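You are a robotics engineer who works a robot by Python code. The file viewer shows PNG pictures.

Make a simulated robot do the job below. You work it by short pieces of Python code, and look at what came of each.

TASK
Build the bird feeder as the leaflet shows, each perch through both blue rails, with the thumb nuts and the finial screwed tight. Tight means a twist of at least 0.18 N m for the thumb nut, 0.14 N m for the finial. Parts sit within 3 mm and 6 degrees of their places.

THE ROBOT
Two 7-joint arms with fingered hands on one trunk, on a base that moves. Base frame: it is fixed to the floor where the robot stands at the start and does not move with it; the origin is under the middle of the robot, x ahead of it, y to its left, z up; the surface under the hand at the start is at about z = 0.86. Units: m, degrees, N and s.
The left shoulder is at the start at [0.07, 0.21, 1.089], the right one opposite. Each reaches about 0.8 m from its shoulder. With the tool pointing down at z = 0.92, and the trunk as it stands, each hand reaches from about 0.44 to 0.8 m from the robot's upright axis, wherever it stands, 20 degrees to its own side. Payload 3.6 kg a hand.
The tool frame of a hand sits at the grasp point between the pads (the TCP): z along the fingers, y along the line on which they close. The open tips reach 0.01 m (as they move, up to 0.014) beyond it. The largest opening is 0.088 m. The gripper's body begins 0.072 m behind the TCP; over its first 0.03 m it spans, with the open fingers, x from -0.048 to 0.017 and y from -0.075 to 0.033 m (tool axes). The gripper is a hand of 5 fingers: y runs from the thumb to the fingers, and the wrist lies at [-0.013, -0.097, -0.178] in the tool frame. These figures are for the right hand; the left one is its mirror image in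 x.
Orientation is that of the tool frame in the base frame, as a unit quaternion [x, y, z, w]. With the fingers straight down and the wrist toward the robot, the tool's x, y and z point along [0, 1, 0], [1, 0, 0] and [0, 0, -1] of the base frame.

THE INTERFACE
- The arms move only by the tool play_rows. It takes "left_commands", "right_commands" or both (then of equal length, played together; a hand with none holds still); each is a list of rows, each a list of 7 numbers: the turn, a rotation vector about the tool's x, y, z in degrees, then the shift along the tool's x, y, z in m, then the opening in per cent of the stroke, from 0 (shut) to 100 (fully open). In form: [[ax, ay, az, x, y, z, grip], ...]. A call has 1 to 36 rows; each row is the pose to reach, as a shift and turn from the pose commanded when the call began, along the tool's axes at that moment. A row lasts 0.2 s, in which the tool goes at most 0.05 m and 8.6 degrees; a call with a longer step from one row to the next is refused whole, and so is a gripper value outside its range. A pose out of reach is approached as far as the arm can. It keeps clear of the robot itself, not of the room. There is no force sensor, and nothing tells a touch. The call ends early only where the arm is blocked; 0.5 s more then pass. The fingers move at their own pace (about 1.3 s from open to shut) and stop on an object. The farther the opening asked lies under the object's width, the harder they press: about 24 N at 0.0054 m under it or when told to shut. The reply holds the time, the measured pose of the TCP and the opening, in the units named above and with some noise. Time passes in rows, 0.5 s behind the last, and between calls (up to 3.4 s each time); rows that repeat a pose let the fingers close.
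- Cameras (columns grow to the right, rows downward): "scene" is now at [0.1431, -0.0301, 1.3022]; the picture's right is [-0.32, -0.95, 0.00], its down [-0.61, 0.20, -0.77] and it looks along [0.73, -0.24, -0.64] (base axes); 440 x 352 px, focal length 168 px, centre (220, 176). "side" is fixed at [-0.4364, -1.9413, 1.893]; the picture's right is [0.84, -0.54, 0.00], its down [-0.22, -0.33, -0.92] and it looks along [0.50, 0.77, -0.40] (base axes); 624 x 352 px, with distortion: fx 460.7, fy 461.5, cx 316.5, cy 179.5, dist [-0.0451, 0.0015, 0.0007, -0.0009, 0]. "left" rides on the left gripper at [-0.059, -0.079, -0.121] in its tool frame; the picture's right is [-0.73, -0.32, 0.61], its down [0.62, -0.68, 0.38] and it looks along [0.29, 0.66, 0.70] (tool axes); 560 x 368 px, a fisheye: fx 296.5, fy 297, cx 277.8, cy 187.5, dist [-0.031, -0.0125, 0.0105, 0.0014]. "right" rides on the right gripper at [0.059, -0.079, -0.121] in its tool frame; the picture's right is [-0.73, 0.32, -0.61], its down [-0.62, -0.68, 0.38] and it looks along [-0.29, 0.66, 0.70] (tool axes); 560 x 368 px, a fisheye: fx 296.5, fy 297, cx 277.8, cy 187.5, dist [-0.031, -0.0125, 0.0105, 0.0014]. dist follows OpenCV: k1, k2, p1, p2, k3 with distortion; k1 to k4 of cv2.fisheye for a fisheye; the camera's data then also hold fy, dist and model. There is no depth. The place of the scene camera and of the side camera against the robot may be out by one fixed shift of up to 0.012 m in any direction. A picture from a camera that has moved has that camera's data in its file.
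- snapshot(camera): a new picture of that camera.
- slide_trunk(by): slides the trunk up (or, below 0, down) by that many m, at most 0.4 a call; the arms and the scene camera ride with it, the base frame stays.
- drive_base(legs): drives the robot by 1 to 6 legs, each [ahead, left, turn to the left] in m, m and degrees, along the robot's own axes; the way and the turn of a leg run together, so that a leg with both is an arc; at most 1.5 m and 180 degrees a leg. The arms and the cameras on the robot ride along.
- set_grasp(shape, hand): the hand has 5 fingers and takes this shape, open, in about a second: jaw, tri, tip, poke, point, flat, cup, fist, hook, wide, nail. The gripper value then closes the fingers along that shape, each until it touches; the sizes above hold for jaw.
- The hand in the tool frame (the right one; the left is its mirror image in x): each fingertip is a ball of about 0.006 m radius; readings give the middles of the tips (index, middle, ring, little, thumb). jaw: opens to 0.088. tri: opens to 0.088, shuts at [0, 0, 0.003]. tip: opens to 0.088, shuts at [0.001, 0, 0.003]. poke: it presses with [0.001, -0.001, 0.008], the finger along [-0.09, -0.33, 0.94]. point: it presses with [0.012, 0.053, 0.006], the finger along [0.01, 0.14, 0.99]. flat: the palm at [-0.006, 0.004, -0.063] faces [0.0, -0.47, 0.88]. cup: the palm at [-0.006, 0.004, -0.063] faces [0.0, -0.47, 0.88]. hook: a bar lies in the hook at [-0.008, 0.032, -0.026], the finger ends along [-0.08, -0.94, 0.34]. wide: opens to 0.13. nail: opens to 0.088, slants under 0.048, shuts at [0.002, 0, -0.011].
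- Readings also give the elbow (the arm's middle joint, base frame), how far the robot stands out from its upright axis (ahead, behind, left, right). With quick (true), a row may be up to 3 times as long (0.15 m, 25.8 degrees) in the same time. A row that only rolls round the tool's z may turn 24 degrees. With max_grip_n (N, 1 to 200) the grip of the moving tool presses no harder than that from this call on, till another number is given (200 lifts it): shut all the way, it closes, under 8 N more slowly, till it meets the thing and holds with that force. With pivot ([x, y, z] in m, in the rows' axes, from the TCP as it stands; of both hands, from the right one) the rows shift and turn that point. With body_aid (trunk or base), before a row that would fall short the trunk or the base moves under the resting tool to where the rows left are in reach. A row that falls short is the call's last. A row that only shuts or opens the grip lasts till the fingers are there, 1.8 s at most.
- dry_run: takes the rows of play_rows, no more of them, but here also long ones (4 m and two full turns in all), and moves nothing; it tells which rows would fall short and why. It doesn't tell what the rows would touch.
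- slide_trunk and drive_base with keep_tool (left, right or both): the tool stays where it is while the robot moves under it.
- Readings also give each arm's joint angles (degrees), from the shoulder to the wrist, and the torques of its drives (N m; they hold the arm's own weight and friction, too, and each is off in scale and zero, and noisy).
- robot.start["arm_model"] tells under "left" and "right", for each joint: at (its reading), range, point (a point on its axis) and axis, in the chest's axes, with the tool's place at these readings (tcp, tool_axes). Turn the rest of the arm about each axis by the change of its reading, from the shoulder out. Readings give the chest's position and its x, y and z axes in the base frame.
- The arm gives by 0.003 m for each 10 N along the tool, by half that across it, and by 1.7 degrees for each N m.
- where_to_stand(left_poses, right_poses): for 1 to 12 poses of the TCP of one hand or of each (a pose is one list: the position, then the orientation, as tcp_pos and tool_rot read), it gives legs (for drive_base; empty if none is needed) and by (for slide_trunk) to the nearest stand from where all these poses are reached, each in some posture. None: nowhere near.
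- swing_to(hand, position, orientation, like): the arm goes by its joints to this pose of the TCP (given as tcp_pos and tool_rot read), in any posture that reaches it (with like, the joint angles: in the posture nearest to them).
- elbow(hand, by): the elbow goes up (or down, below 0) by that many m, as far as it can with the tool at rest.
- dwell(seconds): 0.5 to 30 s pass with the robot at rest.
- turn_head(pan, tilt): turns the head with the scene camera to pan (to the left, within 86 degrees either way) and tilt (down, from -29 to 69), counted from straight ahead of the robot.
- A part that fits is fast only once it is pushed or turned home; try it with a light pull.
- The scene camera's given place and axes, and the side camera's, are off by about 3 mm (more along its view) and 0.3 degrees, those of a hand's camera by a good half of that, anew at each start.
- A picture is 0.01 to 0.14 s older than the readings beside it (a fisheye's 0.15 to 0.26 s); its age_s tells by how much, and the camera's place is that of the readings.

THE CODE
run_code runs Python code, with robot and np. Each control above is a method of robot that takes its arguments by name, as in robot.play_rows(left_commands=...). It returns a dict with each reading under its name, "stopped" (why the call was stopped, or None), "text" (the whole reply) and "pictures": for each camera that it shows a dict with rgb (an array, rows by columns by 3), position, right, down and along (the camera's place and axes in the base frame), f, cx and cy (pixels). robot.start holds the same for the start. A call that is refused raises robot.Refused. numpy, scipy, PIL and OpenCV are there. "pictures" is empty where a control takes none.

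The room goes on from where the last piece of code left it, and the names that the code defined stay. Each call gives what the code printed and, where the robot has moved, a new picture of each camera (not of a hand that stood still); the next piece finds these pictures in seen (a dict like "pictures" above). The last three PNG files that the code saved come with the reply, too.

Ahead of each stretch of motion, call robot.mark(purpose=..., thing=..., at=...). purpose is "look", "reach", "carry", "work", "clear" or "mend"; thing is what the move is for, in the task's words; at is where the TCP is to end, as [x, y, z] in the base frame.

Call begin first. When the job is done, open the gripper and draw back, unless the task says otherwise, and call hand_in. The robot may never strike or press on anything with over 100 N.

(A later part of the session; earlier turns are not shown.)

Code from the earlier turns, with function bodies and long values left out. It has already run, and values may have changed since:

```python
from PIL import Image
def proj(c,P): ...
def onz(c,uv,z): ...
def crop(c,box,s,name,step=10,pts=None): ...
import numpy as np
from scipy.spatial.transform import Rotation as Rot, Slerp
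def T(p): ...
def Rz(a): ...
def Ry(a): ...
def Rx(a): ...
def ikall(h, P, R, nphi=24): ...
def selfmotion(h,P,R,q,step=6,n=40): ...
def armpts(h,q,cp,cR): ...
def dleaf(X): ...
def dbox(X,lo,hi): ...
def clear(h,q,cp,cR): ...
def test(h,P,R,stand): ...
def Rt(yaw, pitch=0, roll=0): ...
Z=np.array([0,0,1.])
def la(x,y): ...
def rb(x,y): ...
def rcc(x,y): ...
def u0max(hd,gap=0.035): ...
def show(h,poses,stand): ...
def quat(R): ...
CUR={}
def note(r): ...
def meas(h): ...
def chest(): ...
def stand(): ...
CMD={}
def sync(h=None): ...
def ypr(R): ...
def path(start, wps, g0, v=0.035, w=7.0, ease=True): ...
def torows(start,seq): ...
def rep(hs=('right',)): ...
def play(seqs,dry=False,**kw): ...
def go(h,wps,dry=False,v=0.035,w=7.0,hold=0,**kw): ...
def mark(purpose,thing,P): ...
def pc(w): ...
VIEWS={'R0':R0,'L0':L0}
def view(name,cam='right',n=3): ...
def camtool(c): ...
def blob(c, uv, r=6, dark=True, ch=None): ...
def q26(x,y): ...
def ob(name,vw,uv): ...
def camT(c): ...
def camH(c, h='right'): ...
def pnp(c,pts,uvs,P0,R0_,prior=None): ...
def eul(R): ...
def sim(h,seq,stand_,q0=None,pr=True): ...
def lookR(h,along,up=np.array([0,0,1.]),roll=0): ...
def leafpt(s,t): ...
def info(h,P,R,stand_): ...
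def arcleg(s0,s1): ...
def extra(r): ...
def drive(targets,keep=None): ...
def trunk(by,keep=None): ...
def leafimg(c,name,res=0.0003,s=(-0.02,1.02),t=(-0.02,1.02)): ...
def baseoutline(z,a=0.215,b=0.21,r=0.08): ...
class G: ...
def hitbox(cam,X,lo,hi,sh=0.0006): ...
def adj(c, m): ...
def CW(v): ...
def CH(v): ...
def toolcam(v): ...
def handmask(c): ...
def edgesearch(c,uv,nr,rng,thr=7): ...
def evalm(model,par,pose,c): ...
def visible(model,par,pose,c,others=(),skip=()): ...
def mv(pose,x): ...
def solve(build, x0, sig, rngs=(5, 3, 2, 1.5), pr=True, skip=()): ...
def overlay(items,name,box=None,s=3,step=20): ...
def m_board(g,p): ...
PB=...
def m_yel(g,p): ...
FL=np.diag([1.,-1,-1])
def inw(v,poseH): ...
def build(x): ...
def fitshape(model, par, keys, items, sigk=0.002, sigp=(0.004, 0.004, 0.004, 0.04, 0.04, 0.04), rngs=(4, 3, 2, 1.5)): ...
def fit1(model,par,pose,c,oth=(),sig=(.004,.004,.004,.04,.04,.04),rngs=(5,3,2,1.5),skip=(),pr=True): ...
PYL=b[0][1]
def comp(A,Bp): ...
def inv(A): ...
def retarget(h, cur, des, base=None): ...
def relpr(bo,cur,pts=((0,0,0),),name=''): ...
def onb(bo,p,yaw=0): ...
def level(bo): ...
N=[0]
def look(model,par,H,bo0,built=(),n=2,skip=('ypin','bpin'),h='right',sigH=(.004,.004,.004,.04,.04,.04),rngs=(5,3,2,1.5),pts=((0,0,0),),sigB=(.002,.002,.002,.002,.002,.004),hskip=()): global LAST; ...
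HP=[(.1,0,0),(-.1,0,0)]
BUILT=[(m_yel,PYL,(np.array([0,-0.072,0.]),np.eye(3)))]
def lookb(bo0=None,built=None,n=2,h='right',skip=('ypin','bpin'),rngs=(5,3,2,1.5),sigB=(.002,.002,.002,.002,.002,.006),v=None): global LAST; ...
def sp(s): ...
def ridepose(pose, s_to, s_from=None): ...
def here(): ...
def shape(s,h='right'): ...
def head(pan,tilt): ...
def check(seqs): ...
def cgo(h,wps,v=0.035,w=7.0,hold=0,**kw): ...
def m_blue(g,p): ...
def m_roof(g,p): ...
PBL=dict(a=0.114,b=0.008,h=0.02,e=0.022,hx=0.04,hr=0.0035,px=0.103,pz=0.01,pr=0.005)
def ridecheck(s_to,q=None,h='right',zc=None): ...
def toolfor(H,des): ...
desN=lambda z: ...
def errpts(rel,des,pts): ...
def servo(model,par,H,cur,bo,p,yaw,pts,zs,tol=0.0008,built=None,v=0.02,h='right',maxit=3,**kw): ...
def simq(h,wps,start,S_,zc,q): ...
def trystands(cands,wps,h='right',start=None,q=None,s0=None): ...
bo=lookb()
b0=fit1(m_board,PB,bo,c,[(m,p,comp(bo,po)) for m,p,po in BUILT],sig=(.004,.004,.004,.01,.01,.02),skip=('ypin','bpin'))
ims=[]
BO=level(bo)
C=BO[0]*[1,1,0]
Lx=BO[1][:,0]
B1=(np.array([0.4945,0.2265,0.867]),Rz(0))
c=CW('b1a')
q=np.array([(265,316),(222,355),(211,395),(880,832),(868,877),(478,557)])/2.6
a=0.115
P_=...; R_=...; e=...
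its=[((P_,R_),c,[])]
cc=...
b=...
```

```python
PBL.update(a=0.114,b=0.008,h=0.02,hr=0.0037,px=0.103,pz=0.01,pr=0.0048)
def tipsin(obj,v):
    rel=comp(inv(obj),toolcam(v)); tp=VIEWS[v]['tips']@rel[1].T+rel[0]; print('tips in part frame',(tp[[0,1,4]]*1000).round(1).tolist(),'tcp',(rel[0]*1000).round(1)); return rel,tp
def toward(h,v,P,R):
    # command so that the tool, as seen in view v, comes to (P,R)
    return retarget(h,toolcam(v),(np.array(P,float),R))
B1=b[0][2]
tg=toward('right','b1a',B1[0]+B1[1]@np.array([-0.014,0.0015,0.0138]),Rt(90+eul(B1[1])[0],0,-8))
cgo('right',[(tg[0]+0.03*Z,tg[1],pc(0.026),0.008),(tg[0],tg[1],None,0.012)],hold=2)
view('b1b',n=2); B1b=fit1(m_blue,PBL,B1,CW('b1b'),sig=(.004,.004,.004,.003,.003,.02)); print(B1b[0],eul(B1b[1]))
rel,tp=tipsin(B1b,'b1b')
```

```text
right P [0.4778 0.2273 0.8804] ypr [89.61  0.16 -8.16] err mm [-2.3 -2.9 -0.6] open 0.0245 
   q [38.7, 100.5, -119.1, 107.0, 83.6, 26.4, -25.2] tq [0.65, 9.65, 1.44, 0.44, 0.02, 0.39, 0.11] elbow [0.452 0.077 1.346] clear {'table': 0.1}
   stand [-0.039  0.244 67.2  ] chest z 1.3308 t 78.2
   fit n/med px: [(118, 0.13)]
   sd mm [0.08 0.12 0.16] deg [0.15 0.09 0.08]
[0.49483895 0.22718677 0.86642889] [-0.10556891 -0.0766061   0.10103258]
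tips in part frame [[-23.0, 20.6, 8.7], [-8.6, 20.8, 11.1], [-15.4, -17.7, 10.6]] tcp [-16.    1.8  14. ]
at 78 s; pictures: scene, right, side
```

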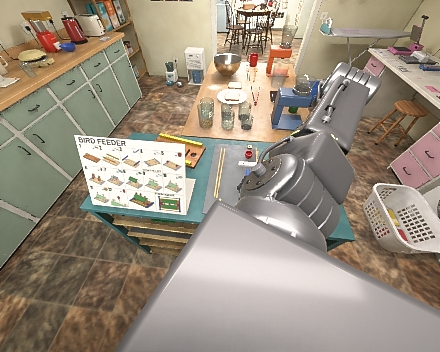

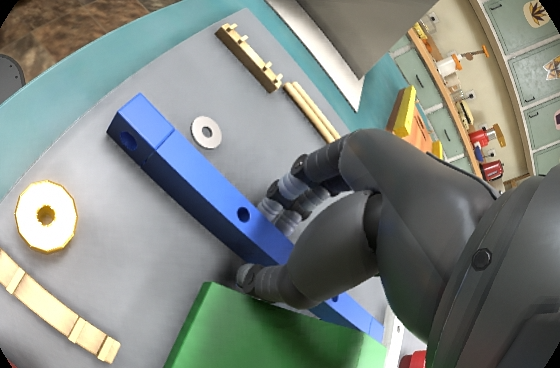

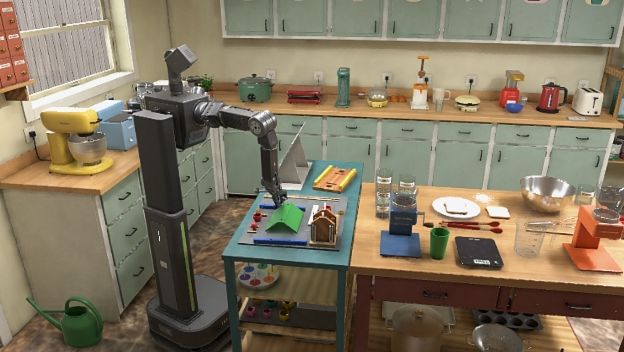

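```python
go('right',[(None,None,0)],max_grip_n=12)
mark('carry','blue rail',C+0.142*Lx+0.89*Z)
P,R=CMD['right']; cgo('right',[(P+0.02*Z,R,0,0.012),(P+[0.02,0.015,0.1],R,0)],hold=1)
view('b1c',n=2); BH=fit1(m_blue,PBL,inv(rel),CH('b1c'),rngs=(12,6,3,2,1.5)); print(BH[0],eul(BH[1]@FL)); 
overlay([(m_blue,PBL,BH,CH('b1c'),[])],'a.png',(60,50,400,368),2)
for S_ in [(0.068,0.40,84),(0.068,0.46,84),(0.083,0.42,90),(0.083,0.48,90)]:
    tg=toolfor(BH,onb(BO,(0.142,0,0.09),-90)); rp=ridepose(tg,S_); print(S_,tg[0].round(3),ypr(tg[1]).round(0),rp[0].round(3),ypr(rp[1]).round(0))
    r=simq('right',[rp],CMD['right'],stand(),1.331,np.array(CUR['right_joint angles'])); print('   ',r,ridecheck(S_,r[0]))
    print('   ',simq('right',[(tg[0]-0.09*Z,tg[1])],tg,S_,1.331,r[0]))
```

```text
right P [0.478  0.2272 0.8802] ypr [89.76  0.18 -7.9 ] err mm [-2.  -2.9 -0.8] open 0.0111 
   q [38.7, 100.5, -119.1, 106.9, 83.5, 26.5, -25.2] tq [0.53, 9.02, 1.18, 0.25, -0.05, 0.51, 0.15] elbow [0.452 0.077 1.346] clear {'table': 0.1}
   stand [-0.039  0.244 67.2  ] chest z 1.3308 t 79.4
right P [0.5006 0.2421 0.9804] ypr [89.75  0.03 -7.84] err mm [ 0.5 -3.  -0.6] open 0.0103 
   q [28.2, 117.3, -98.4, 117.9, 63.6, 17.9, -1.6] tq [-0.29, 10.62, 2.27, -0.59, -0.05, 0.58, 0.14] elbow [0.421 0.059 1.434] clear {}
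   stand [-0.039  0.244 67.2  ] chest z 1.3308 t 81.3
   fit n/med px: [(130, 0.14)]
   sd mm [0.08 0.13 0.18] deg [0.29 0.11 0.09]
[-0.01346081 -0.00122994  0.01587851] [-179.61365129   -9.25249012   -0.31240051]
(0.068, 0.4, 84) [0.733 0.767 0.981] [76.  0. -9.] [0.704 0.403 0.981] [60.  0. -9.]
    (array([-13.85924613,  79.30970949,  -5.78303971,  77.81421997,  74.11371834, -31.12382184,  -0.8728969 ]), 30, 0.111, 'leaf', 0.0002) {'leaf': 0.088, 'jars': 0.202, 'grinder': 0.352, 'gables': 0.252, 'panes': 0.173, 'table': 0.2}
    (array([  1.04319445,  63.55414396, -14.68739587,  63.27417988,  70.15300774, -29.1389695 , -14.20535408]), 50, 0.035, 'leaf', 0.0001)
(0.068, 0.46, 84) [0.733 0.767 0.981] [76.  0. -9.] [0.687 0.346 0.981] [60.  0. -9.]
    (array([-17.88632215, 103.41187903, -36.35297731,  86.00311957,  90.92183455,  -0.8426803 ,  10.42356786]), 30, 0.137, 'panes', 0.0003) {'leaf': 0.082, 'jars': 0.207, 'grinder': 0.335, 'gables': 0.237, 'panes': 0.139, 'table': 0.2}
    (array([-14.17139764,  78.86918356, -24.79076429,  72.44348238,  81.83207386, -11.65225333,  -4.20070315]), 47, 0.088, 'leaf', 0.0002)
(0.083, 0.42, 90) [0.733 0.767 0.981] [76.  0. -9.] [0.695 0.312 0.981] [54.  0. -9.]
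    (array([ 38.90984651,  99.36208827, -83.28181926,  86.27005117,  76.47027025, -10.50942759,  17.56289187]), 30, 0.126, 'panes', 0.0002) {'leaf': 0.092, 'jars': 0.199, 'grinder': 0.317, 'gables': 0.214, 'panes': 0.126, 'table': 0.2}
    (array([ 20.27005083,  86.29325553, -73.43646544,  72.75854426,  35.08289346,  -2.16993093,  59.02038137]), 52, 0.105, 'leaf', 0.0002)
(0.083, 0.48, 90) [0.733 0.767 0.981] [76.  0. -9.] [0.672 0.257 0.981] [54.  0. -9.]
    (array([ 51.30213079, 106.88492096, -99.9411262 ,  92.41287375,  74.03047777,  -5.75245455,  17.03442338]), 31, 0.119, 'panes', 0.0002) {'leaf': 0.084, 'jars': 0.205, 'grinder': 0.313, 'gables': 0.172, 'panes': 0.119, 'table': 0.2}
    (array([  87.20405557,   94.72520524, -146.        ,   79.57349084,  -65.93647882,   -5.27956965,  158.63279999]), 1, 0.11, 'table', 0.0002)
at 81 s; pictures: scene, right, side, a.png
```

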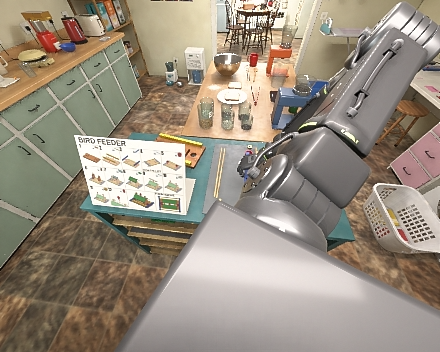

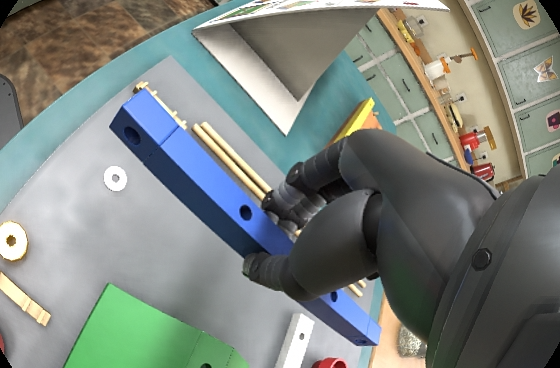

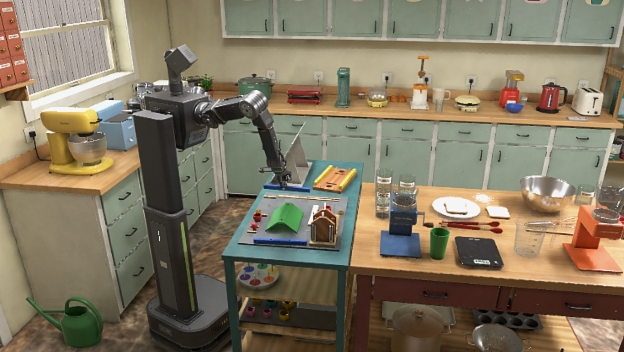

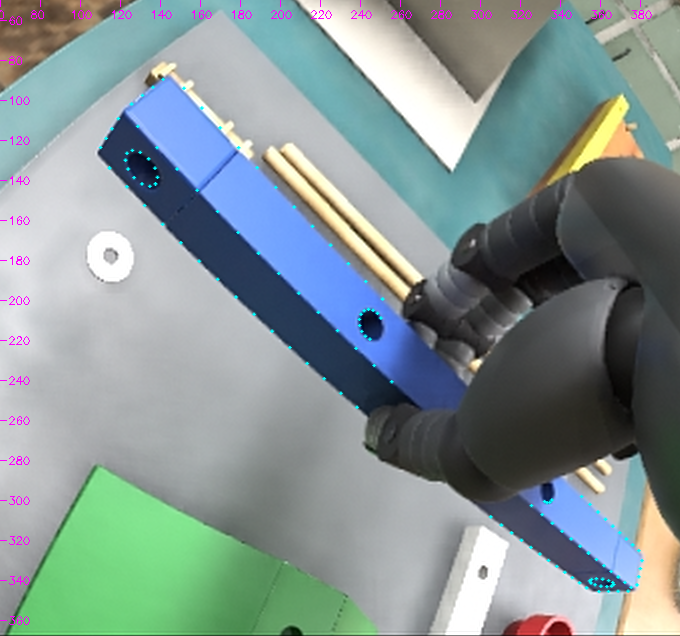

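```python
SQ=(0.07,0.455,85)
tg=toolfor(BH,onb(BO,(0.142,0,0.08),-90)); rp=ridepose(tg,SQ)
cgo('right',[(rp[0],rp[1],0)])
rc_=ridecheck(SQ); print(rc_)
BP=[(.04,0,0),(-.04,0,0)]
if min(rc_.values())>0.05:
    drive([SQ])
    BH,cur,bo,rel=look(m_blue,PBL,BH,BO,BUILT,pts=BP,rngs=(8,5,3,2,1.5),sigB=(.004,.004,.003,.003,.003,.02))
    overlay(LAST,'a.png',(0,0,400,368),2.2)
    for m,p,po in BUILT:
        y=fit1(m,p,comp(bo,po),CW('v%d'%N[0]),[(m_blue,PBL,cur)],sig=(.0005,.0005,.004,.01,.01,.01)); relpr(bo,y,HP)
    tg=retarget('right',cur,onb(bo,(0.142,0,0.0),-90)); print(simq('right',[tg],CMD['right'],stand(),1.331,np.array(CUR['right_joint angles'])))
```

```text
right P [0.6872 0.3387 0.9708] ypr [58.7   0.12 -8.88] err mm [-0.9  0.3 -0.1] open 0.0103 
   q [25.4, 97.2, -70.4, 86.4, 80.6, -8.8, 11.3] tq [5.48, 11.73, 3.93, -1.78, -0.01, 0.57, 0.09] elbow [0.469 0.11  1.346] clear {}
   stand [-0.039  0.244 67.2  ] chest z 1.3317 t 83.6
{'leaf': 0.081, 'jars': 0.207, 'grinder': 0.335, 'gables': 0.228, 'panes': 0.131, 'table': 0.192}
left P [-0.0423  0.9975  1.1704] ypr [69.1  15.1   0.12] err mm [0. 0. 0.] open 0.0878 
   q [92.4, 61.6, -95.7, 124.9, 43.5, -55.8, 64.2] tq [11.96, -1.61, 7.8, -0.59, -0.34, 0.49, 0.04] elbow [-0.366  0.742  1.334] clear {}
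right P [0.7374 0.7554 0.9713] ypr [75.93  0.23 -9.34] err mm [0. 0. 0.] open 0.0104 
   q [25.6, 97.2, -70.5, 86.4, 78.9, -8.9, 12.7] tq [4.76, 12.04, 4.29, -1.56, 0.03, 0.42, 0.06] elbow [0.596 0.473 1.346] clear {'leaf': 0.117}
   stand [ 0.072  0.451 84.1  ] chest z 1.3321 t 86.3
   fit n/med px: [(76, 0.24), (39, 0.19), (58, 0.11)]
v19 inhand [-13.5  -1.3  16.1] [-179.73   -9.76   -0.73] board [0.7122 0.6269 0.8767] [77.31  0.11 -0.07] sd [0.11 0.09 0.37]
 rel mm [[129.91, -51.71, 80.18], [132.11, 28.26, 80.91]] ypr [-91.58   0.52  -0.36]
   fit n/med px: [(48, 0.11)]
   sd mm [0.47 0.25 0.94] deg [0.42 0.48 0.33]
 rel mm [[100.29, -71.75, 0.14], [-99.71, -71.98, -0.2]] ypr [ 0.07 -0.1   0.02]
   fit n/med px: [(58, 0.1)]
   sd mm [0.24 0.28 1.14] deg [0.47 0.53 0.1 ]
 rel mm [[99.99, 72.03, 0.2], [-100.01, 72.08, -0.09]] ypr [-0.02 -0.08 -0.02]
(array([ 23.9322654 ,  83.5183112 , -72.06911883,  73.85787291,  64.38492297,  -4.77926808,  22.0876294 ]), 55, 0.098, 'leaf', 0.0002)
at 86 s; pictures: scene, right, left, side, a.png
```

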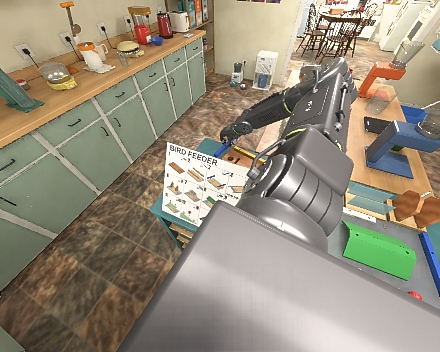

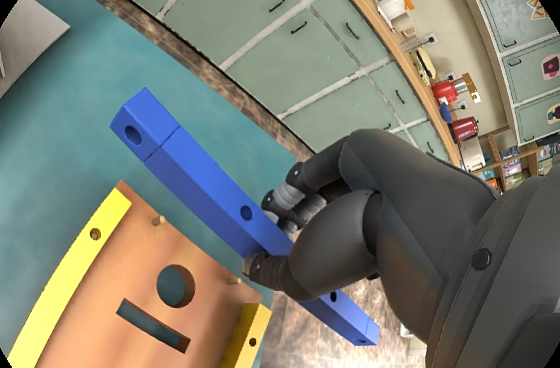

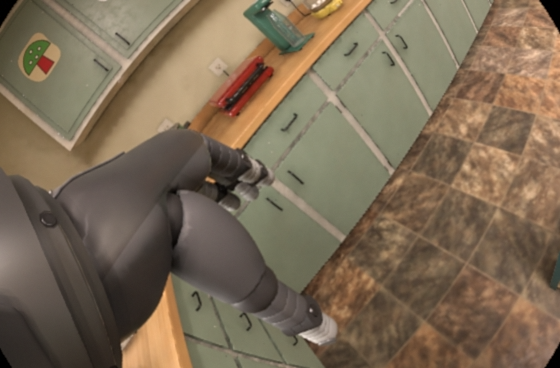

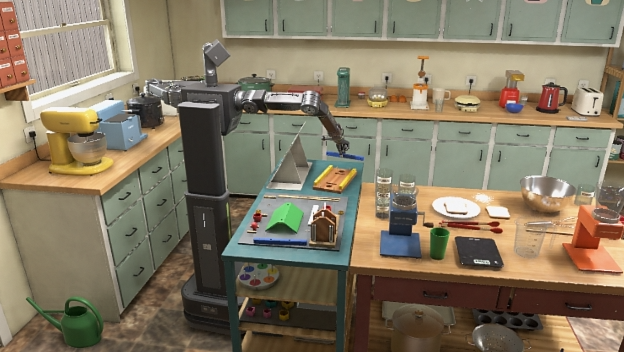

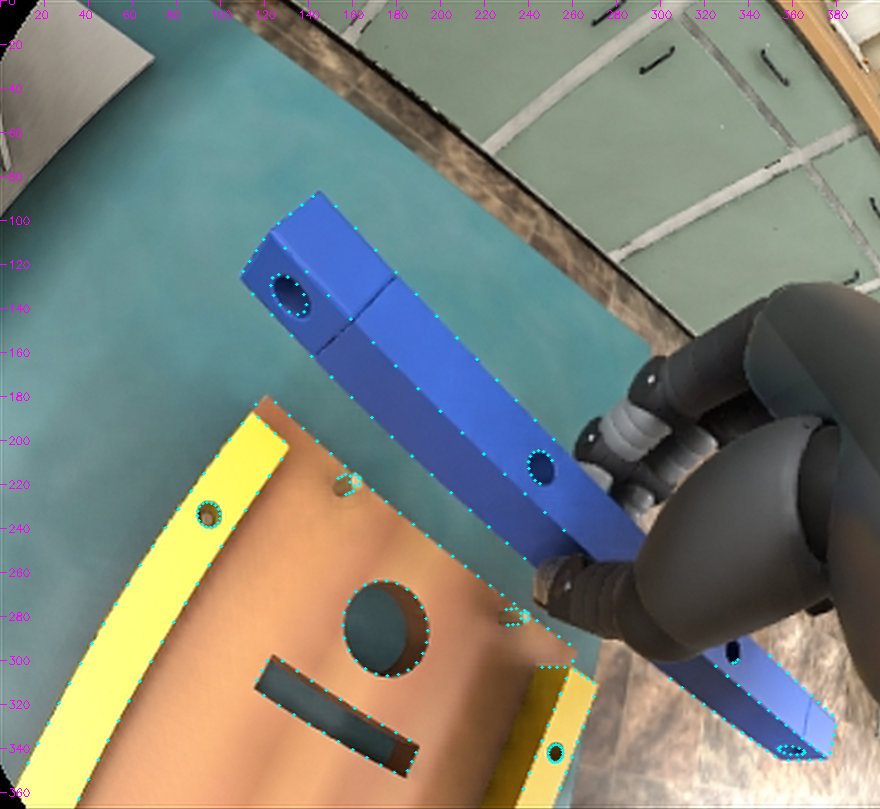

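```python
BO=level(bo); C=BO[0]*[1,1,0]; Lx=BO[1][:,0]; Sx=-BO[1][:,1]
BH,cur,bo,rel,ok=servo(m_blue,PBL,BH,cur,bo,(0.1422,0,0),-90,BP,[0.025,0.021,0.02],sigB=(.003,.003,.003,.002,.002,.01),rngs=(7,4,2,1.5),tol=0.0007)
print(ok)
if ok:
    P,R=CMD['right']; dz=rel[0][2]
    cgo('right',[(P-(dz-0.010)*Z,R,0,0.004),(P-(dz+0.001)*Z,R,0,0.005)],hold=1)
    BH,cur,bo,rel=look(m_blue,PBL,BH,bo,BUILT,pts=BP,rngs=(8,5,3,2,1.5))
overlay(LAST,'a.png',(0,0,400,368),2.2);
```

```text
right P [0.7291 0.7698 0.9149] ypr [77.39  0.48 -9.8 ] err mm [ 0.9  1.5 -0.7] open 0.0103 
   q [24.7, 87.9, -71.9, 78.8, 62.7, -6.0, 25.0] tq [4.92, 11.98, 4.14, -1.8, -0.08, 0.35, 0.13] elbow [0.595 0.493 1.299] clear {'leaf': 0.11}
   stand [ 0.072  0.451 84.1  ] chest z 1.3325 t 87.7
   fit n/med px: [(40, 0.25), (15, 0.23), (53, 0.22)]
v20 inhand [-13.4  -1.4  16.3] [-178.53  -10.33   -2.22] board [0.7131 0.6278 0.8758] [77.44  0.1  -0.08] sd [0.13 0.09 0.3 ]
 rel mm [[140.91, -41.4, 23.99], [142.69, 38.57, 25.06]] ypr [-91.28   0.76  -1.38]
right P [0.7285 0.7709 0.9109] ypr [ 78.75   1.85 -10.48] err mm [ 1.9  2.6 -0.9] open 0.0103 
   q [18.5, 87.6, -66.7, 79.0, 43.4, -4.3, 42.7] tq [5.04, 12.34, 4.35, -1.31, 0.06, 0.34, 0.07] elbow [0.595 0.494 1.299] clear {'leaf': 0.107}
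   stand [ 0.072  0.451 84.1  ] chest z 1.3325 t 88.6
   fit n/med px: [(57, 0.52), (15, 0.43), (52, 0.29)]
v21 inhand [-13.5  -1.5  16.1] [-178.55  -10.3    -2.25] board [0.713  0.6286 0.8766] [77.39  0.1  -0.16] sd [0.12 0.09 0.3 ]
 rel mm [[142.72, -39.75, 20.93], [142.56, 40.25, 20.88]] ypr [-89.89  -0.04  -0.11]
True
right P [0.726  0.7697 0.8958] ypr [ 78.63   2.12 -11.  ] err mm [-0.6  1.5  5.9] open 0.011 
   q [11.5, 84.7, -59.7, 76.6, 32.1, -4.1, 52.5] tq [1.45, 8.92, 0.53, -1.1, 0.1, -0.24, 0.06] elbow [0.593 0.494 1.28 ] clear {'leaf': 0.098, 'table': 0.113}
   stand [ 0.072  0.451 84.1  ] chest z 1.3321 t 90.6
   fit n/med px: [(51, 0.49), (15, 0.37), (50, 0.32)]
v22 inhand [-14.8   0.2  13.8] [-178.33   -8.03   -1.34] board [0.7136 0.627  0.8763] [77.34  0.09 -0.27] sd [0.12 0.1  0.29]
 rel mm [[143.47, -37.99, 11.02], [144.01, 41.94, 7.55]] ypr [-90.39  -2.49   1.17]
at 91 s; pictures: scene, right, side, a.png
```

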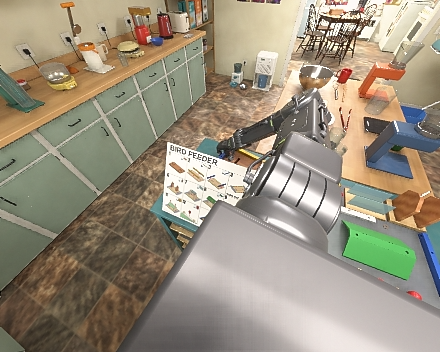

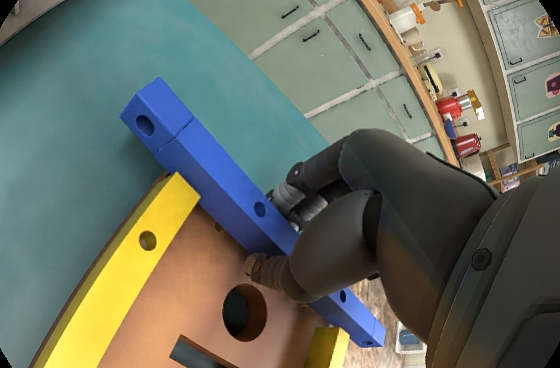

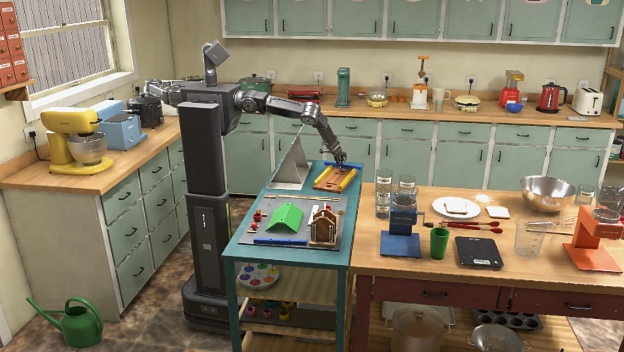

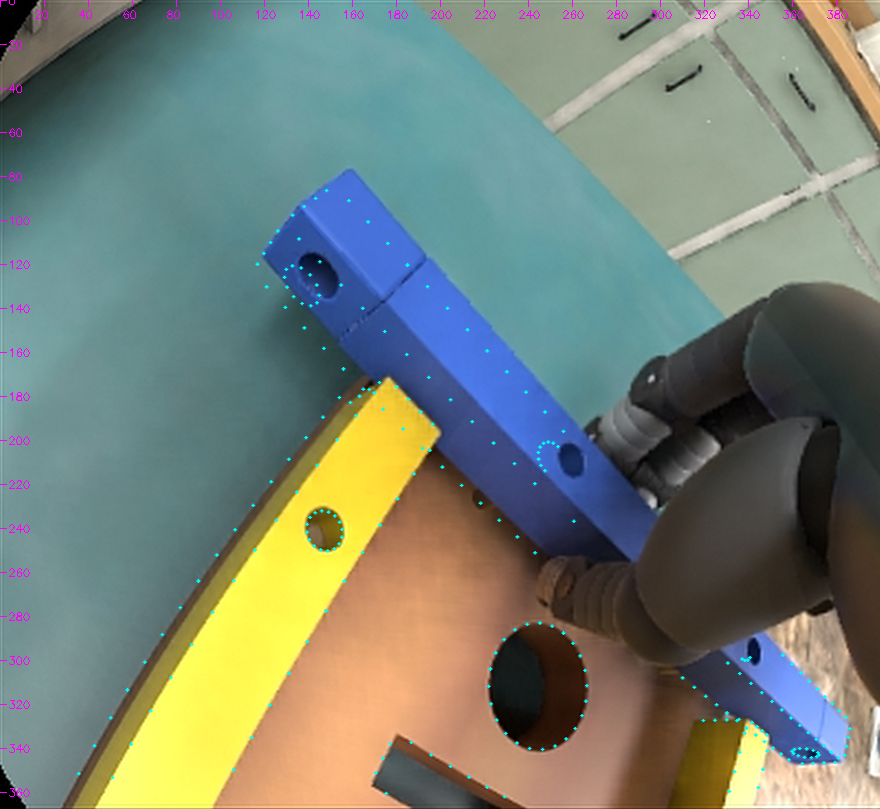

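```python
view('v23',n=3)
H0=(BH[0]+[0,0.002,-0.005],BH[1])
BH=fit1(m_blue,PBL,H0,CH('v23'),rngs=(12,8,5,3,2,1.5)); print(BH[0],eul(BH[1]@FL))
def fitboard(v,bo0,built,oth=(),sigB=(.003,.003,.003,.006,.006,.02),play=(.0004,.0004,.0002,.01,.001,.003),rngs=(5,3,2,1.5),skip=('ypin','bpin')):
    c=CW(v) if isinstance(v,str) else v; nb=len(built)
    def build(x):
        bo=mv(bo0,x); objs=[(m_board,PB,bo)]+[(m,p,comp(bo,comp(po,mv((np.zeros(3),np.eye(3)),x[6+6*i:12+6*i])))) for i,(m,p,po) in enumerate(built)]
        return [(m,p,po,c,[o for j,o in enumerate(objs) if j!=i]+list(oth)) for i,(m,p,po) in enumerate(objs)]
    x,sd=solve(build,np.zeros(6+6*nb),list(sigB)+list(play)*nb,rngs,True,skip); bo=mv(bo0,x)
    print('   board',bo[0].round(4),eul(bo[1]).round(2),'sd',(sd[:3]*1000).round(2),'play',[(x[6+6*i:9+6*i]*1000).round(1).tolist() for i in range(nb)])
    return bo,build(x)
for v,H in [('v21',None),('v23',BH)]:
    if H is None: H=fit1(m_blue,PBL,(np.array([-0.0135,-0.0015,0.0161]),Rot.from_euler('ZYX',[-178.55,-10.3,-2.25],degrees=True).as_matrix()@FL),CH(v))
    cur=inw(v,H); b_,it=fitboard(v,BO,BUILT,[(m_blue,PBL,cur)]); rel=relpr(b_,cur,BP)
    overlay(it+[(m_blue,PBL,H,CH(v),[])],{'v21':'a.png','v23':'b.png'}[v],(100,70,400,368),3.6)
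bo=b_
```

```text
fit n/med px: [(117, 0.18)]
   sd mm [0.09 0.16 0.19] deg [0.34 0.13 0.11]
[-0.01567954 -0.00098266  0.00950587] [-178.855607    -10.75842185   -2.14189453]
   fit n/med px: [(130, 0.17)]
   sd mm [0.08 0.14 0.17] deg [0.31 0.11 0.1 ]
   fit n/med px: [(57, 0.14), (15, 0.16), (52, 0.19)]
   board [0.7135 0.6285 0.8759] [77.38 -0.12 -0.03] sd [0.17 0.1  0.57] play [[0.2, 0.2, -0.0], [0.1, 0.4, -0.0]]
 rel mm [[142.77, -39.22, 21.23], [142.59, 40.78, 20.99]] ypr [-89.88  -0.17  -0.33]
   fit n/med px: [(50, 0.12), (15, 0.09), (50, 0.21)]
   board [0.7139 0.6269 0.8757] [77.33 -0.16 -0.08] sd [0.18 0.11 0.53] play [[0.3, 0.2, -0.0], [0.1, 0.4, -0.0]]
 rel mm [[142.61, -37.7, 13.54], [142.26, 42.3, 13.59]] ypr [-89.75   0.03   0.02]
at 91 s; pictures: a.png, b.png
```

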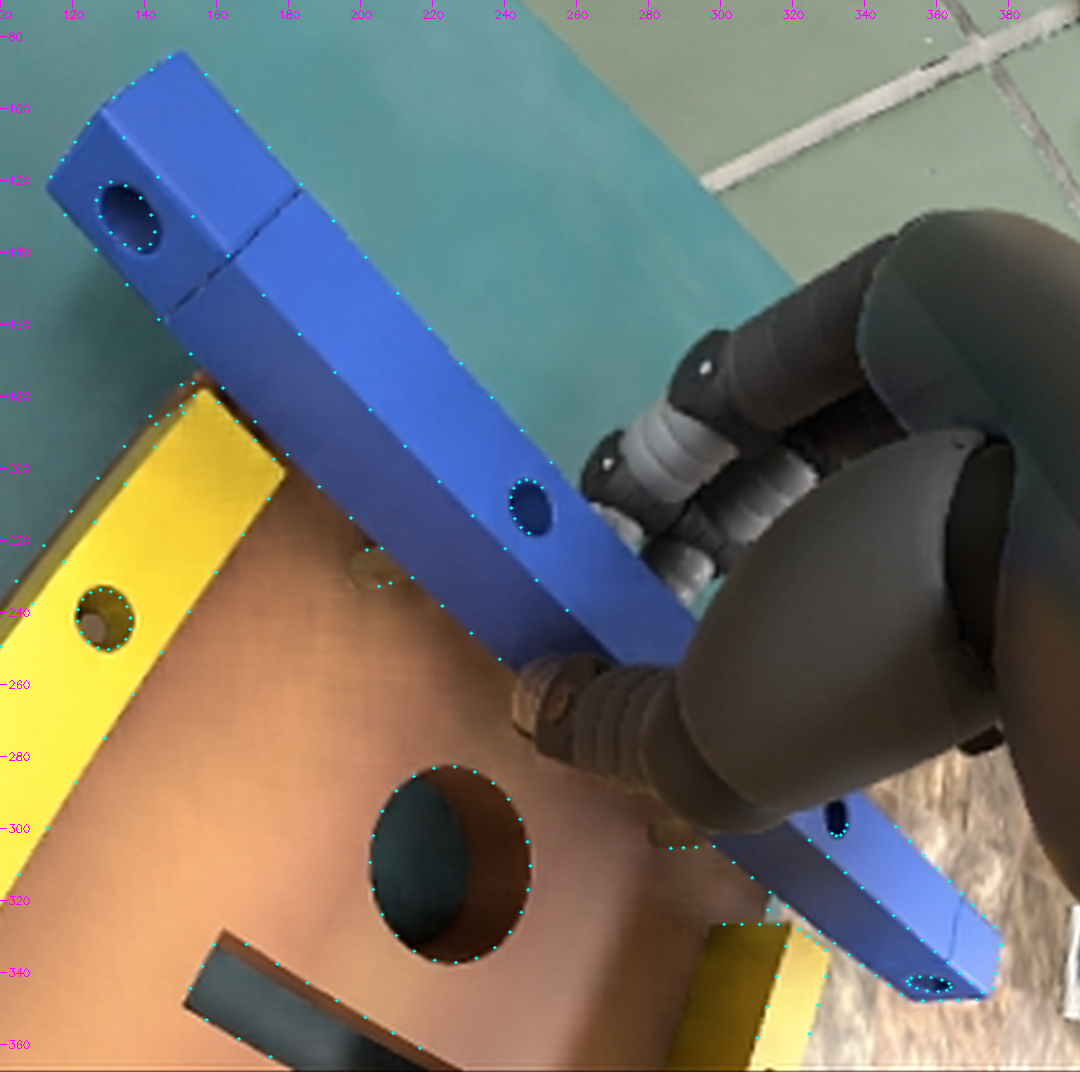

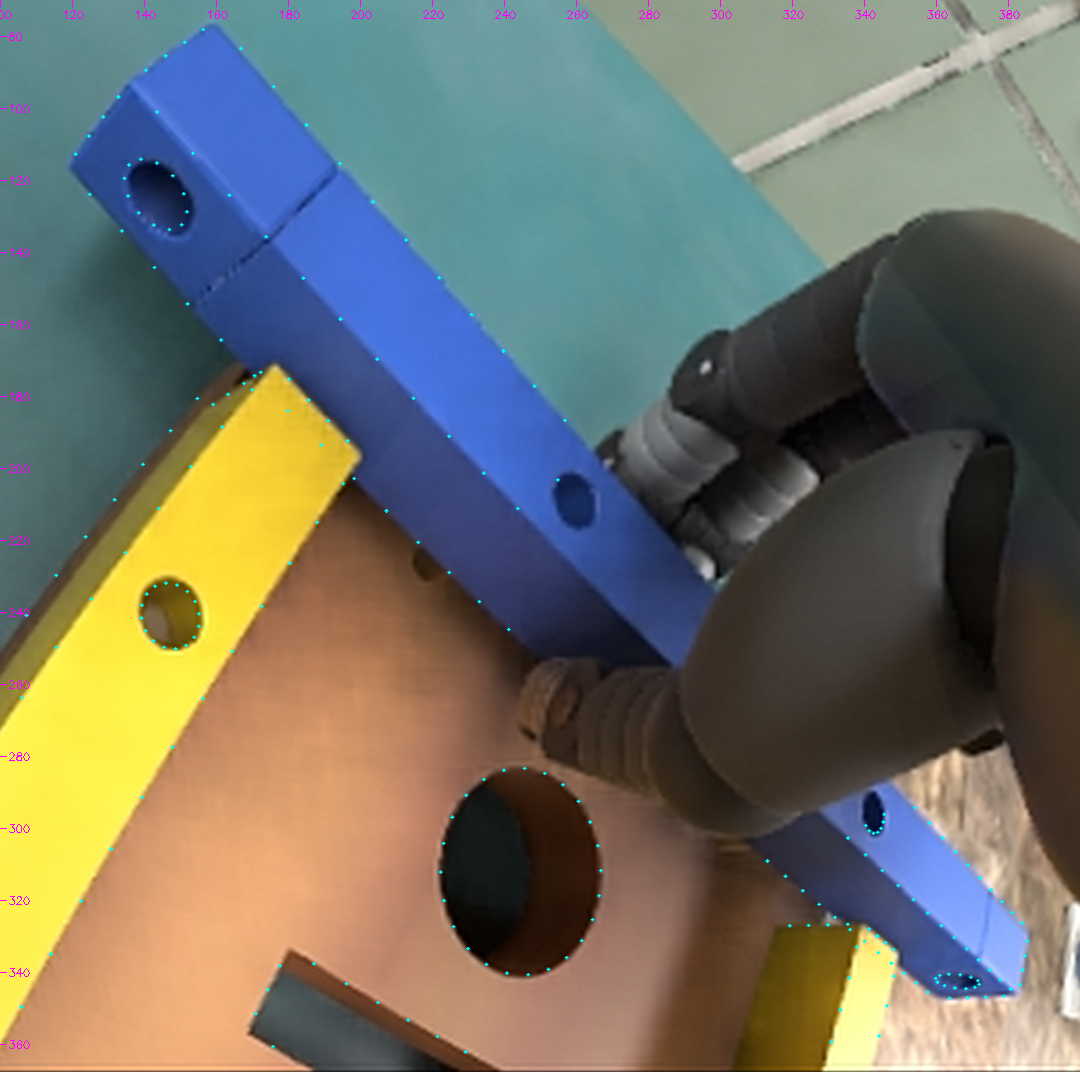

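```python
src='''
def look(model,par,H,bo0,built=None,n=2,h='right',sigH=(.004,.004,.004,.04,.04,.04),rngs=(7,4,2,1.5),pts=((0,0,0),),sigB=(.003,.003,.003,.006,.006,.02),hskip=(),hr=None):
    global LAST
    built=BUILT if built is None else built
    N[0]+=1; v='v%d'%N[0]; view(v,h,n)
    H2=fit1(model,par,H,CH(v),sig=sigH,rngs=hr or rngs,pr=False,skip=hskip); cur=inw(v,H2)
    uv,nr,V=visible(model,par,H2,CH(v),(),hskip); d,ok,_=edgesearch(VIEWS[v],uv[V],nr[V],1.5)
    print(v,'inhand',(H2[0]*1000).round(1),eul(H2[1]@FL).round(2),'good %.2f'%np.mean(ok&(abs(d)<0.7)))
    bo,it=fitboard(v,bo0,built,[(model,par,cur)],sigB=sigB,rngs=rngs)
    rel=relpr(bo,cur,pts); LAST=it+[(model,par,H2,CH(v),[])]
    return H2,cur,bo,rel
def lookb(n=2,h='right',v=None,**kw):
    global LAST
    if v is None: N[0]+=1; v='v%d'%N[0]; view(v,h,n)
    bo,LAST=fitboard(v,BO,BUILT,**kw); return bo
def lv():return 'v%d'%N[0]
'''
exec(src); open('/workdir/lib10.py','w').write(src)
mark('mend','blue rail',CMD['right'][0])
P,R=CMD['right']
cgo('right',[(P+0.008*Z,R,0,0.008),(P+0.008*Z+0.002*Sx-0.0003*Lx,R,0)],hold=2)
BH,cur,bo,rel=look(m_blue,PBL,BH,BO,pts=BP)
```

```text
right P [0.7278 0.7685 0.8979] ypr [ 78.76   1.9  -10.84] err mm [-0.7  1.   0. ] open 0.0104 
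   q [12.3, 85.5, -60.8, 77.2, 33.3, -3.9, 51.8] tq [4.32, 13.87, 3.89, -0.71, -0.05, 0.22, 0.13] elbow [0.595 0.493 1.286] clear {'leaf': 0.1, 'table': 0.115}
   stand [ 0.072  0.451 84.1  ] chest z 1.3311 t 92.3
v23 inhand [-15.3  -0.9   9.8] [-178.61  -13.21   -1.18] good 0.83
   fit n/med px: [(55, 0.14), (10, 0.17), (52, 0.16)]
   board [0.7142 0.626  0.8756] [77.31 -0.14 -0.19] sd [0.16 0.1  0.54] play [[0.3, 0.2, -0.0], [-0.0, 0.3, -0.0]]
 rel mm [[142.29, -40.08, 12.7], [142.06, 39.83, 16.46]] ypr [-89.83   2.7    0.9 ]
at 92 s; pictures: scene, side
```

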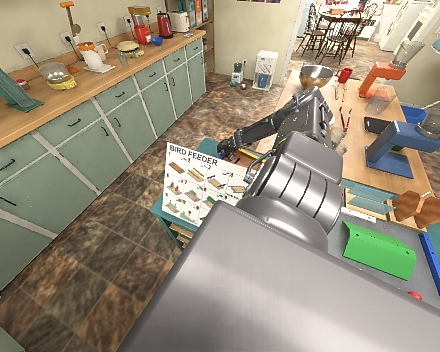

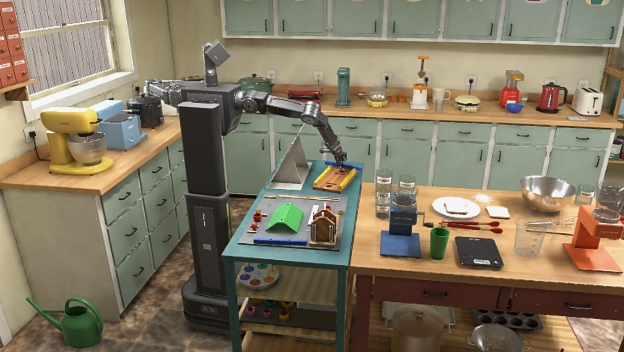

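```python
mark('carry','blue rail',CMD['right'][0]-0.01*Z)
tg=retarget('right',cur,onb(bo,(0.142,0,0.008),-90))
cgo('right',[(tg[0],tg[1],0)],v=0.003,w=1.2,hold=2)
BH,cur,bo,rel=look(m_blue,PBL,BH,BO,pts=BP)
```

```text
right P [0.7285 0.7697 0.8912] ypr [ 78.84   0.85 -13.15] err mm [0.4 2.1 0.7] open 0.0107 
   q [11.4, 84.3, -59.0, 77.3, 30.3, -7.2, 52.1] tq [4.96, 12.66, 3.82, -1.39, 0.06, 0.12, 0.08] elbow [0.593 0.495 1.28 ] clear {'leaf': 0.095, 'table': 0.11}
   stand [ 0.072  0.451 84.1  ] chest z 1.3311 t 93.7
v24 inhand [-15.7  -0.1  10.1] [-177.95  -12.07   -2.72] good 0.33
   fit n/med px: [(50, 0.15), (15, 0.09), (50, 0.2)]
   board [0.7127 0.627  0.8755] [77.22  0.02 -0.17] sd [0.17 0.11 0.51] play [[-0.4, 0.0, -0.1], [-0.2, 0.3, -0.1]]
 rel mm [[143.04, -40.35, 9.59], [143.58, 39.65, 8.6]] ypr [-90.39  -0.71  -1.35]
at 94 s; pictures: scene, right, side
```

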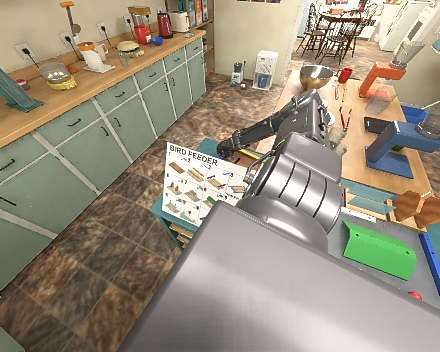

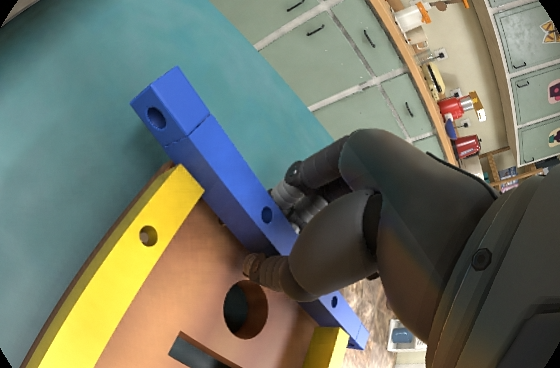

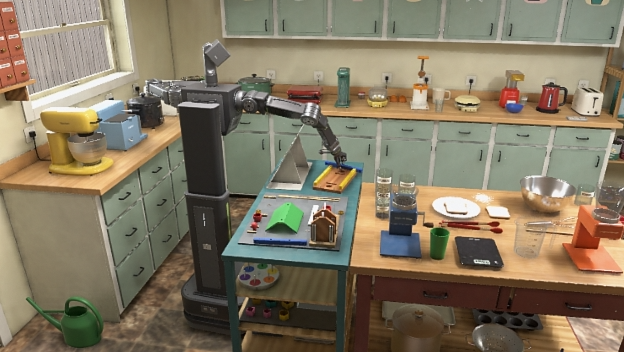

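```python
src='''
def goodness(model,par,pose,c,oth=(),skip=()):
    uv,nr,V=visible(model,par,pose,c,oth,skip); d,ok,_=edgesearch(c,uv[V],nr[V],1.5); return np.mean(ok&(abs(d)<0.7))
def multifit(model,par,H,c,oth=(),sig=(.004,.004,.004,.05,.05,.05),spread=(.002,.002,.003,.03,.1,.04),n=14,skip=(),about=None,enough=0.8,rngs=(8,5,3,1.5)):
    best=(-1,None); rs=np.random.RandomState(0)
    for k in range(n):
        x=rs.randn(6)*spread*(k>0); H0=mv(H,x)
        if about is not None: H0=(about+Rot.from_rotvec(x[3:]).as_matrix()@(H[0]-about)+x[:3],H0[1])
        try: H1=fit1(model,par,H0,c,oth,sig=sig,rngs=rngs,pr=False,skip=skip)
        except Exception as e: continue
        g=goodness(model,par,H1,c,oth,skip)
        if g>best[0]: best=(g,H1)
        if g>=enough: break
    return best[1],best[0]
def look(model,par,H,bo0,built=None,n=2,h='right',sigH=(.004,.004,.004,.05,.05,.05),rngs=(7,4,2,1.5),pts=((0,0,0),),sigB=(.003,.003,.003,.006,.006,.02),hskip=(),v=None,enough=0.72,spread=(.002,.002,.003,.03,.1,.04),tries=14):
    global LAST
    built=BUILT if built is None else built
    if v is None: N[0]+=1; v='v%d'%N[0]; view(v,h,n)
    H2,g=multifit(model,par,H,CH(v),sig=sigH,skip=hskip,about=np.array([0,0,0.003]),enough=enough,spread=spread,n=tries); cur=inw(v,H2)
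    print(v,'inhand',(H2[0]*1000).round(1),eul(H2[1]@FL).round(2),'good %.2f'%g)
    bo,it=fitboard(v,bo0,built,[(model,par,cur)],sigB=sigB,rngs=rngs)
    rel=relpr(bo,cur,pts); LAST=it+[(model,par,H2,CH(v),[])]
    return H2,cur,bo,rel
'''
exec(src); open('/workdir/lib11.py','w').write(src)
BH,cur,bo,rel=look(m_blue,PBL,BH,BO,pts=BP,tries=25)
overlay(LAST,'a.png',(100,50,400,368),3);
```

```text
v25 inhand [-14.8  -1.2  10.5] [-178.68  -17.95    4.36] good 0.80
   fit n/med px: [(51, 0.13), (9, 0.18), (45, 0.14)]
   board [0.7127 0.627  0.8755] [77.24 -0.03 -0.18] sd [0.17 0.11 0.53] play [[-0.2, 0.1, -0.1], [-0.1, 0.3, -0.1]]
 rel mm [[142.49, -39.55, 4.74], [141.92, 40.12, 11.94]] ypr [-89.58   5.16   5.54]
at 94 s; pictures: a.png
```

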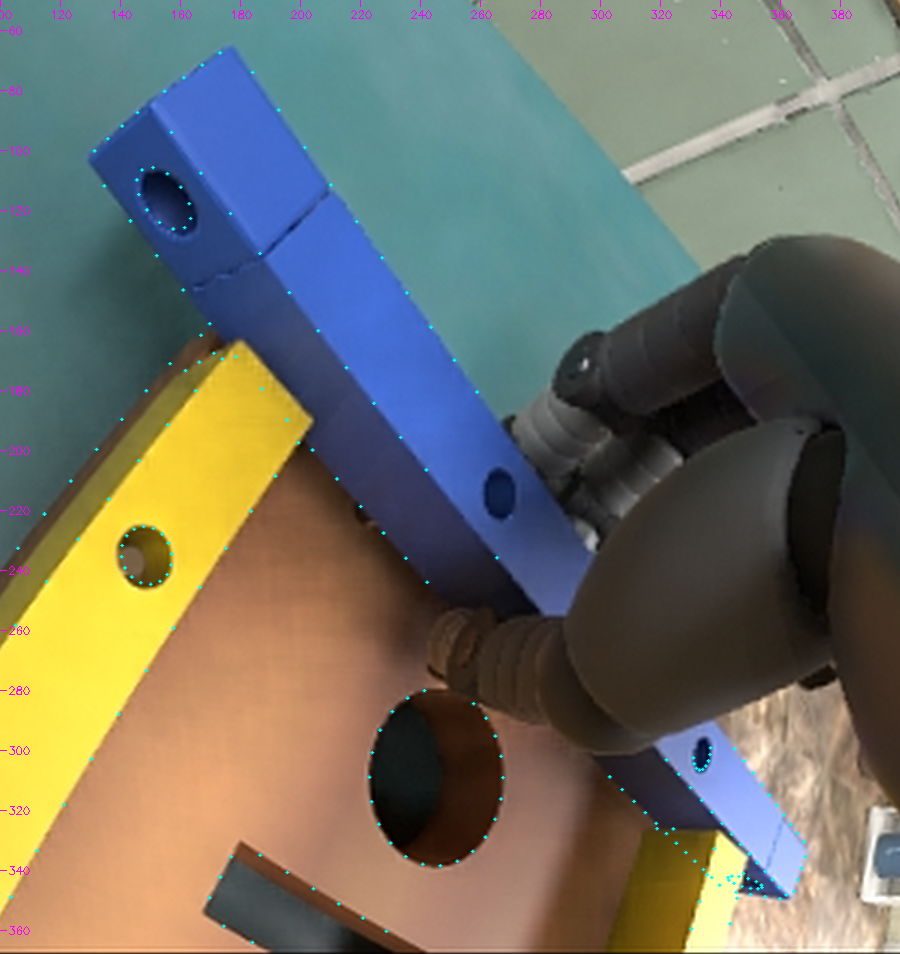

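```python
P,R=CMD['right']
cgo('right',[(P-0.0035*Z+0.0003*Sx,R,0)],v=0.002,hold=1)
mark('clear','blue rail',P+0.03*Z)
go('right',[(None,None,pc(0.03))],hold=4)
N[0]+=1; view(lv(),n=2)
bo=lookb(v=lv(),oth=[(m_blue,PBL,onb(BO,(0.142,0,0),-90))])
y,g=multifit(m_blue,PBL,onb(bo,(0.142,0,0),-90),CW(lv()),[(m,p,comp(bo,po)) for m,p,po in BUILT],spread=(.001,.001,.004,.05,.05,.01),enough=0.75); print(g); relpr(bo,y,BP)
overlay(LAST+[(m_blue,PBL,y,CW(lv()),[(m,p,comp(bo,po)) for m,p,po in BUILT])],'a.png',(100,50,400,368),2.4);
```

```text
right P [0.7273 0.7693 0.8878] ypr [ 78.84   0.85 -13.15] err mm [-1.1  1.7  0.8] open 0.0107 
   q [10.9, 83.7, -58.5, 76.8, 29.4, -7.0, 52.7] tq [3.97, 11.42, 3.09, -0.95, 0.03, 0.06, 0.12] elbow [0.592 0.494 1.278] clear {'leaf': 0.093, 'table': 0.106}
   stand [ 0.072  0.451 84.1  ] chest z 1.3311 t 94.4
right P [0.7269 0.7676 0.8899] ypr [ 78.83   0.8  -13.3 ] err mm [-1.5  0.   2.9] open 0.0301 
   q [10.9, 83.9, -58.7, 76.9, 29.7, -7.1, 52.6] tq [5.21, 12.21, 3.22, -0.51, 0.1, 0.16, 0.12] elbow [0.592 0.494 1.278] clear {'leaf': 0.094, 'table': 0.108}
   stand [ 0.072  0.451 84.1  ] chest z 1.3324 t 96.8
   fit n/med px: [(42, 0.18), (15, 0.2), (51, 0.14)]
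   board [0.7137 0.6263 0.8753] [77.2   0.2  -0.18] sd [0.17 0.11 0.5 ] play [[-0.4, -0.0, -0.1], [-0.1, 0.3, -0.1]]
0.8613861386138614
 rel mm [[142.74, -39.48, -0.06], [142.06, 40.52, 0.14]] ypr [-89.51   0.15   0.46]
at 97 s; pictures: scene, right, side, a.png
```

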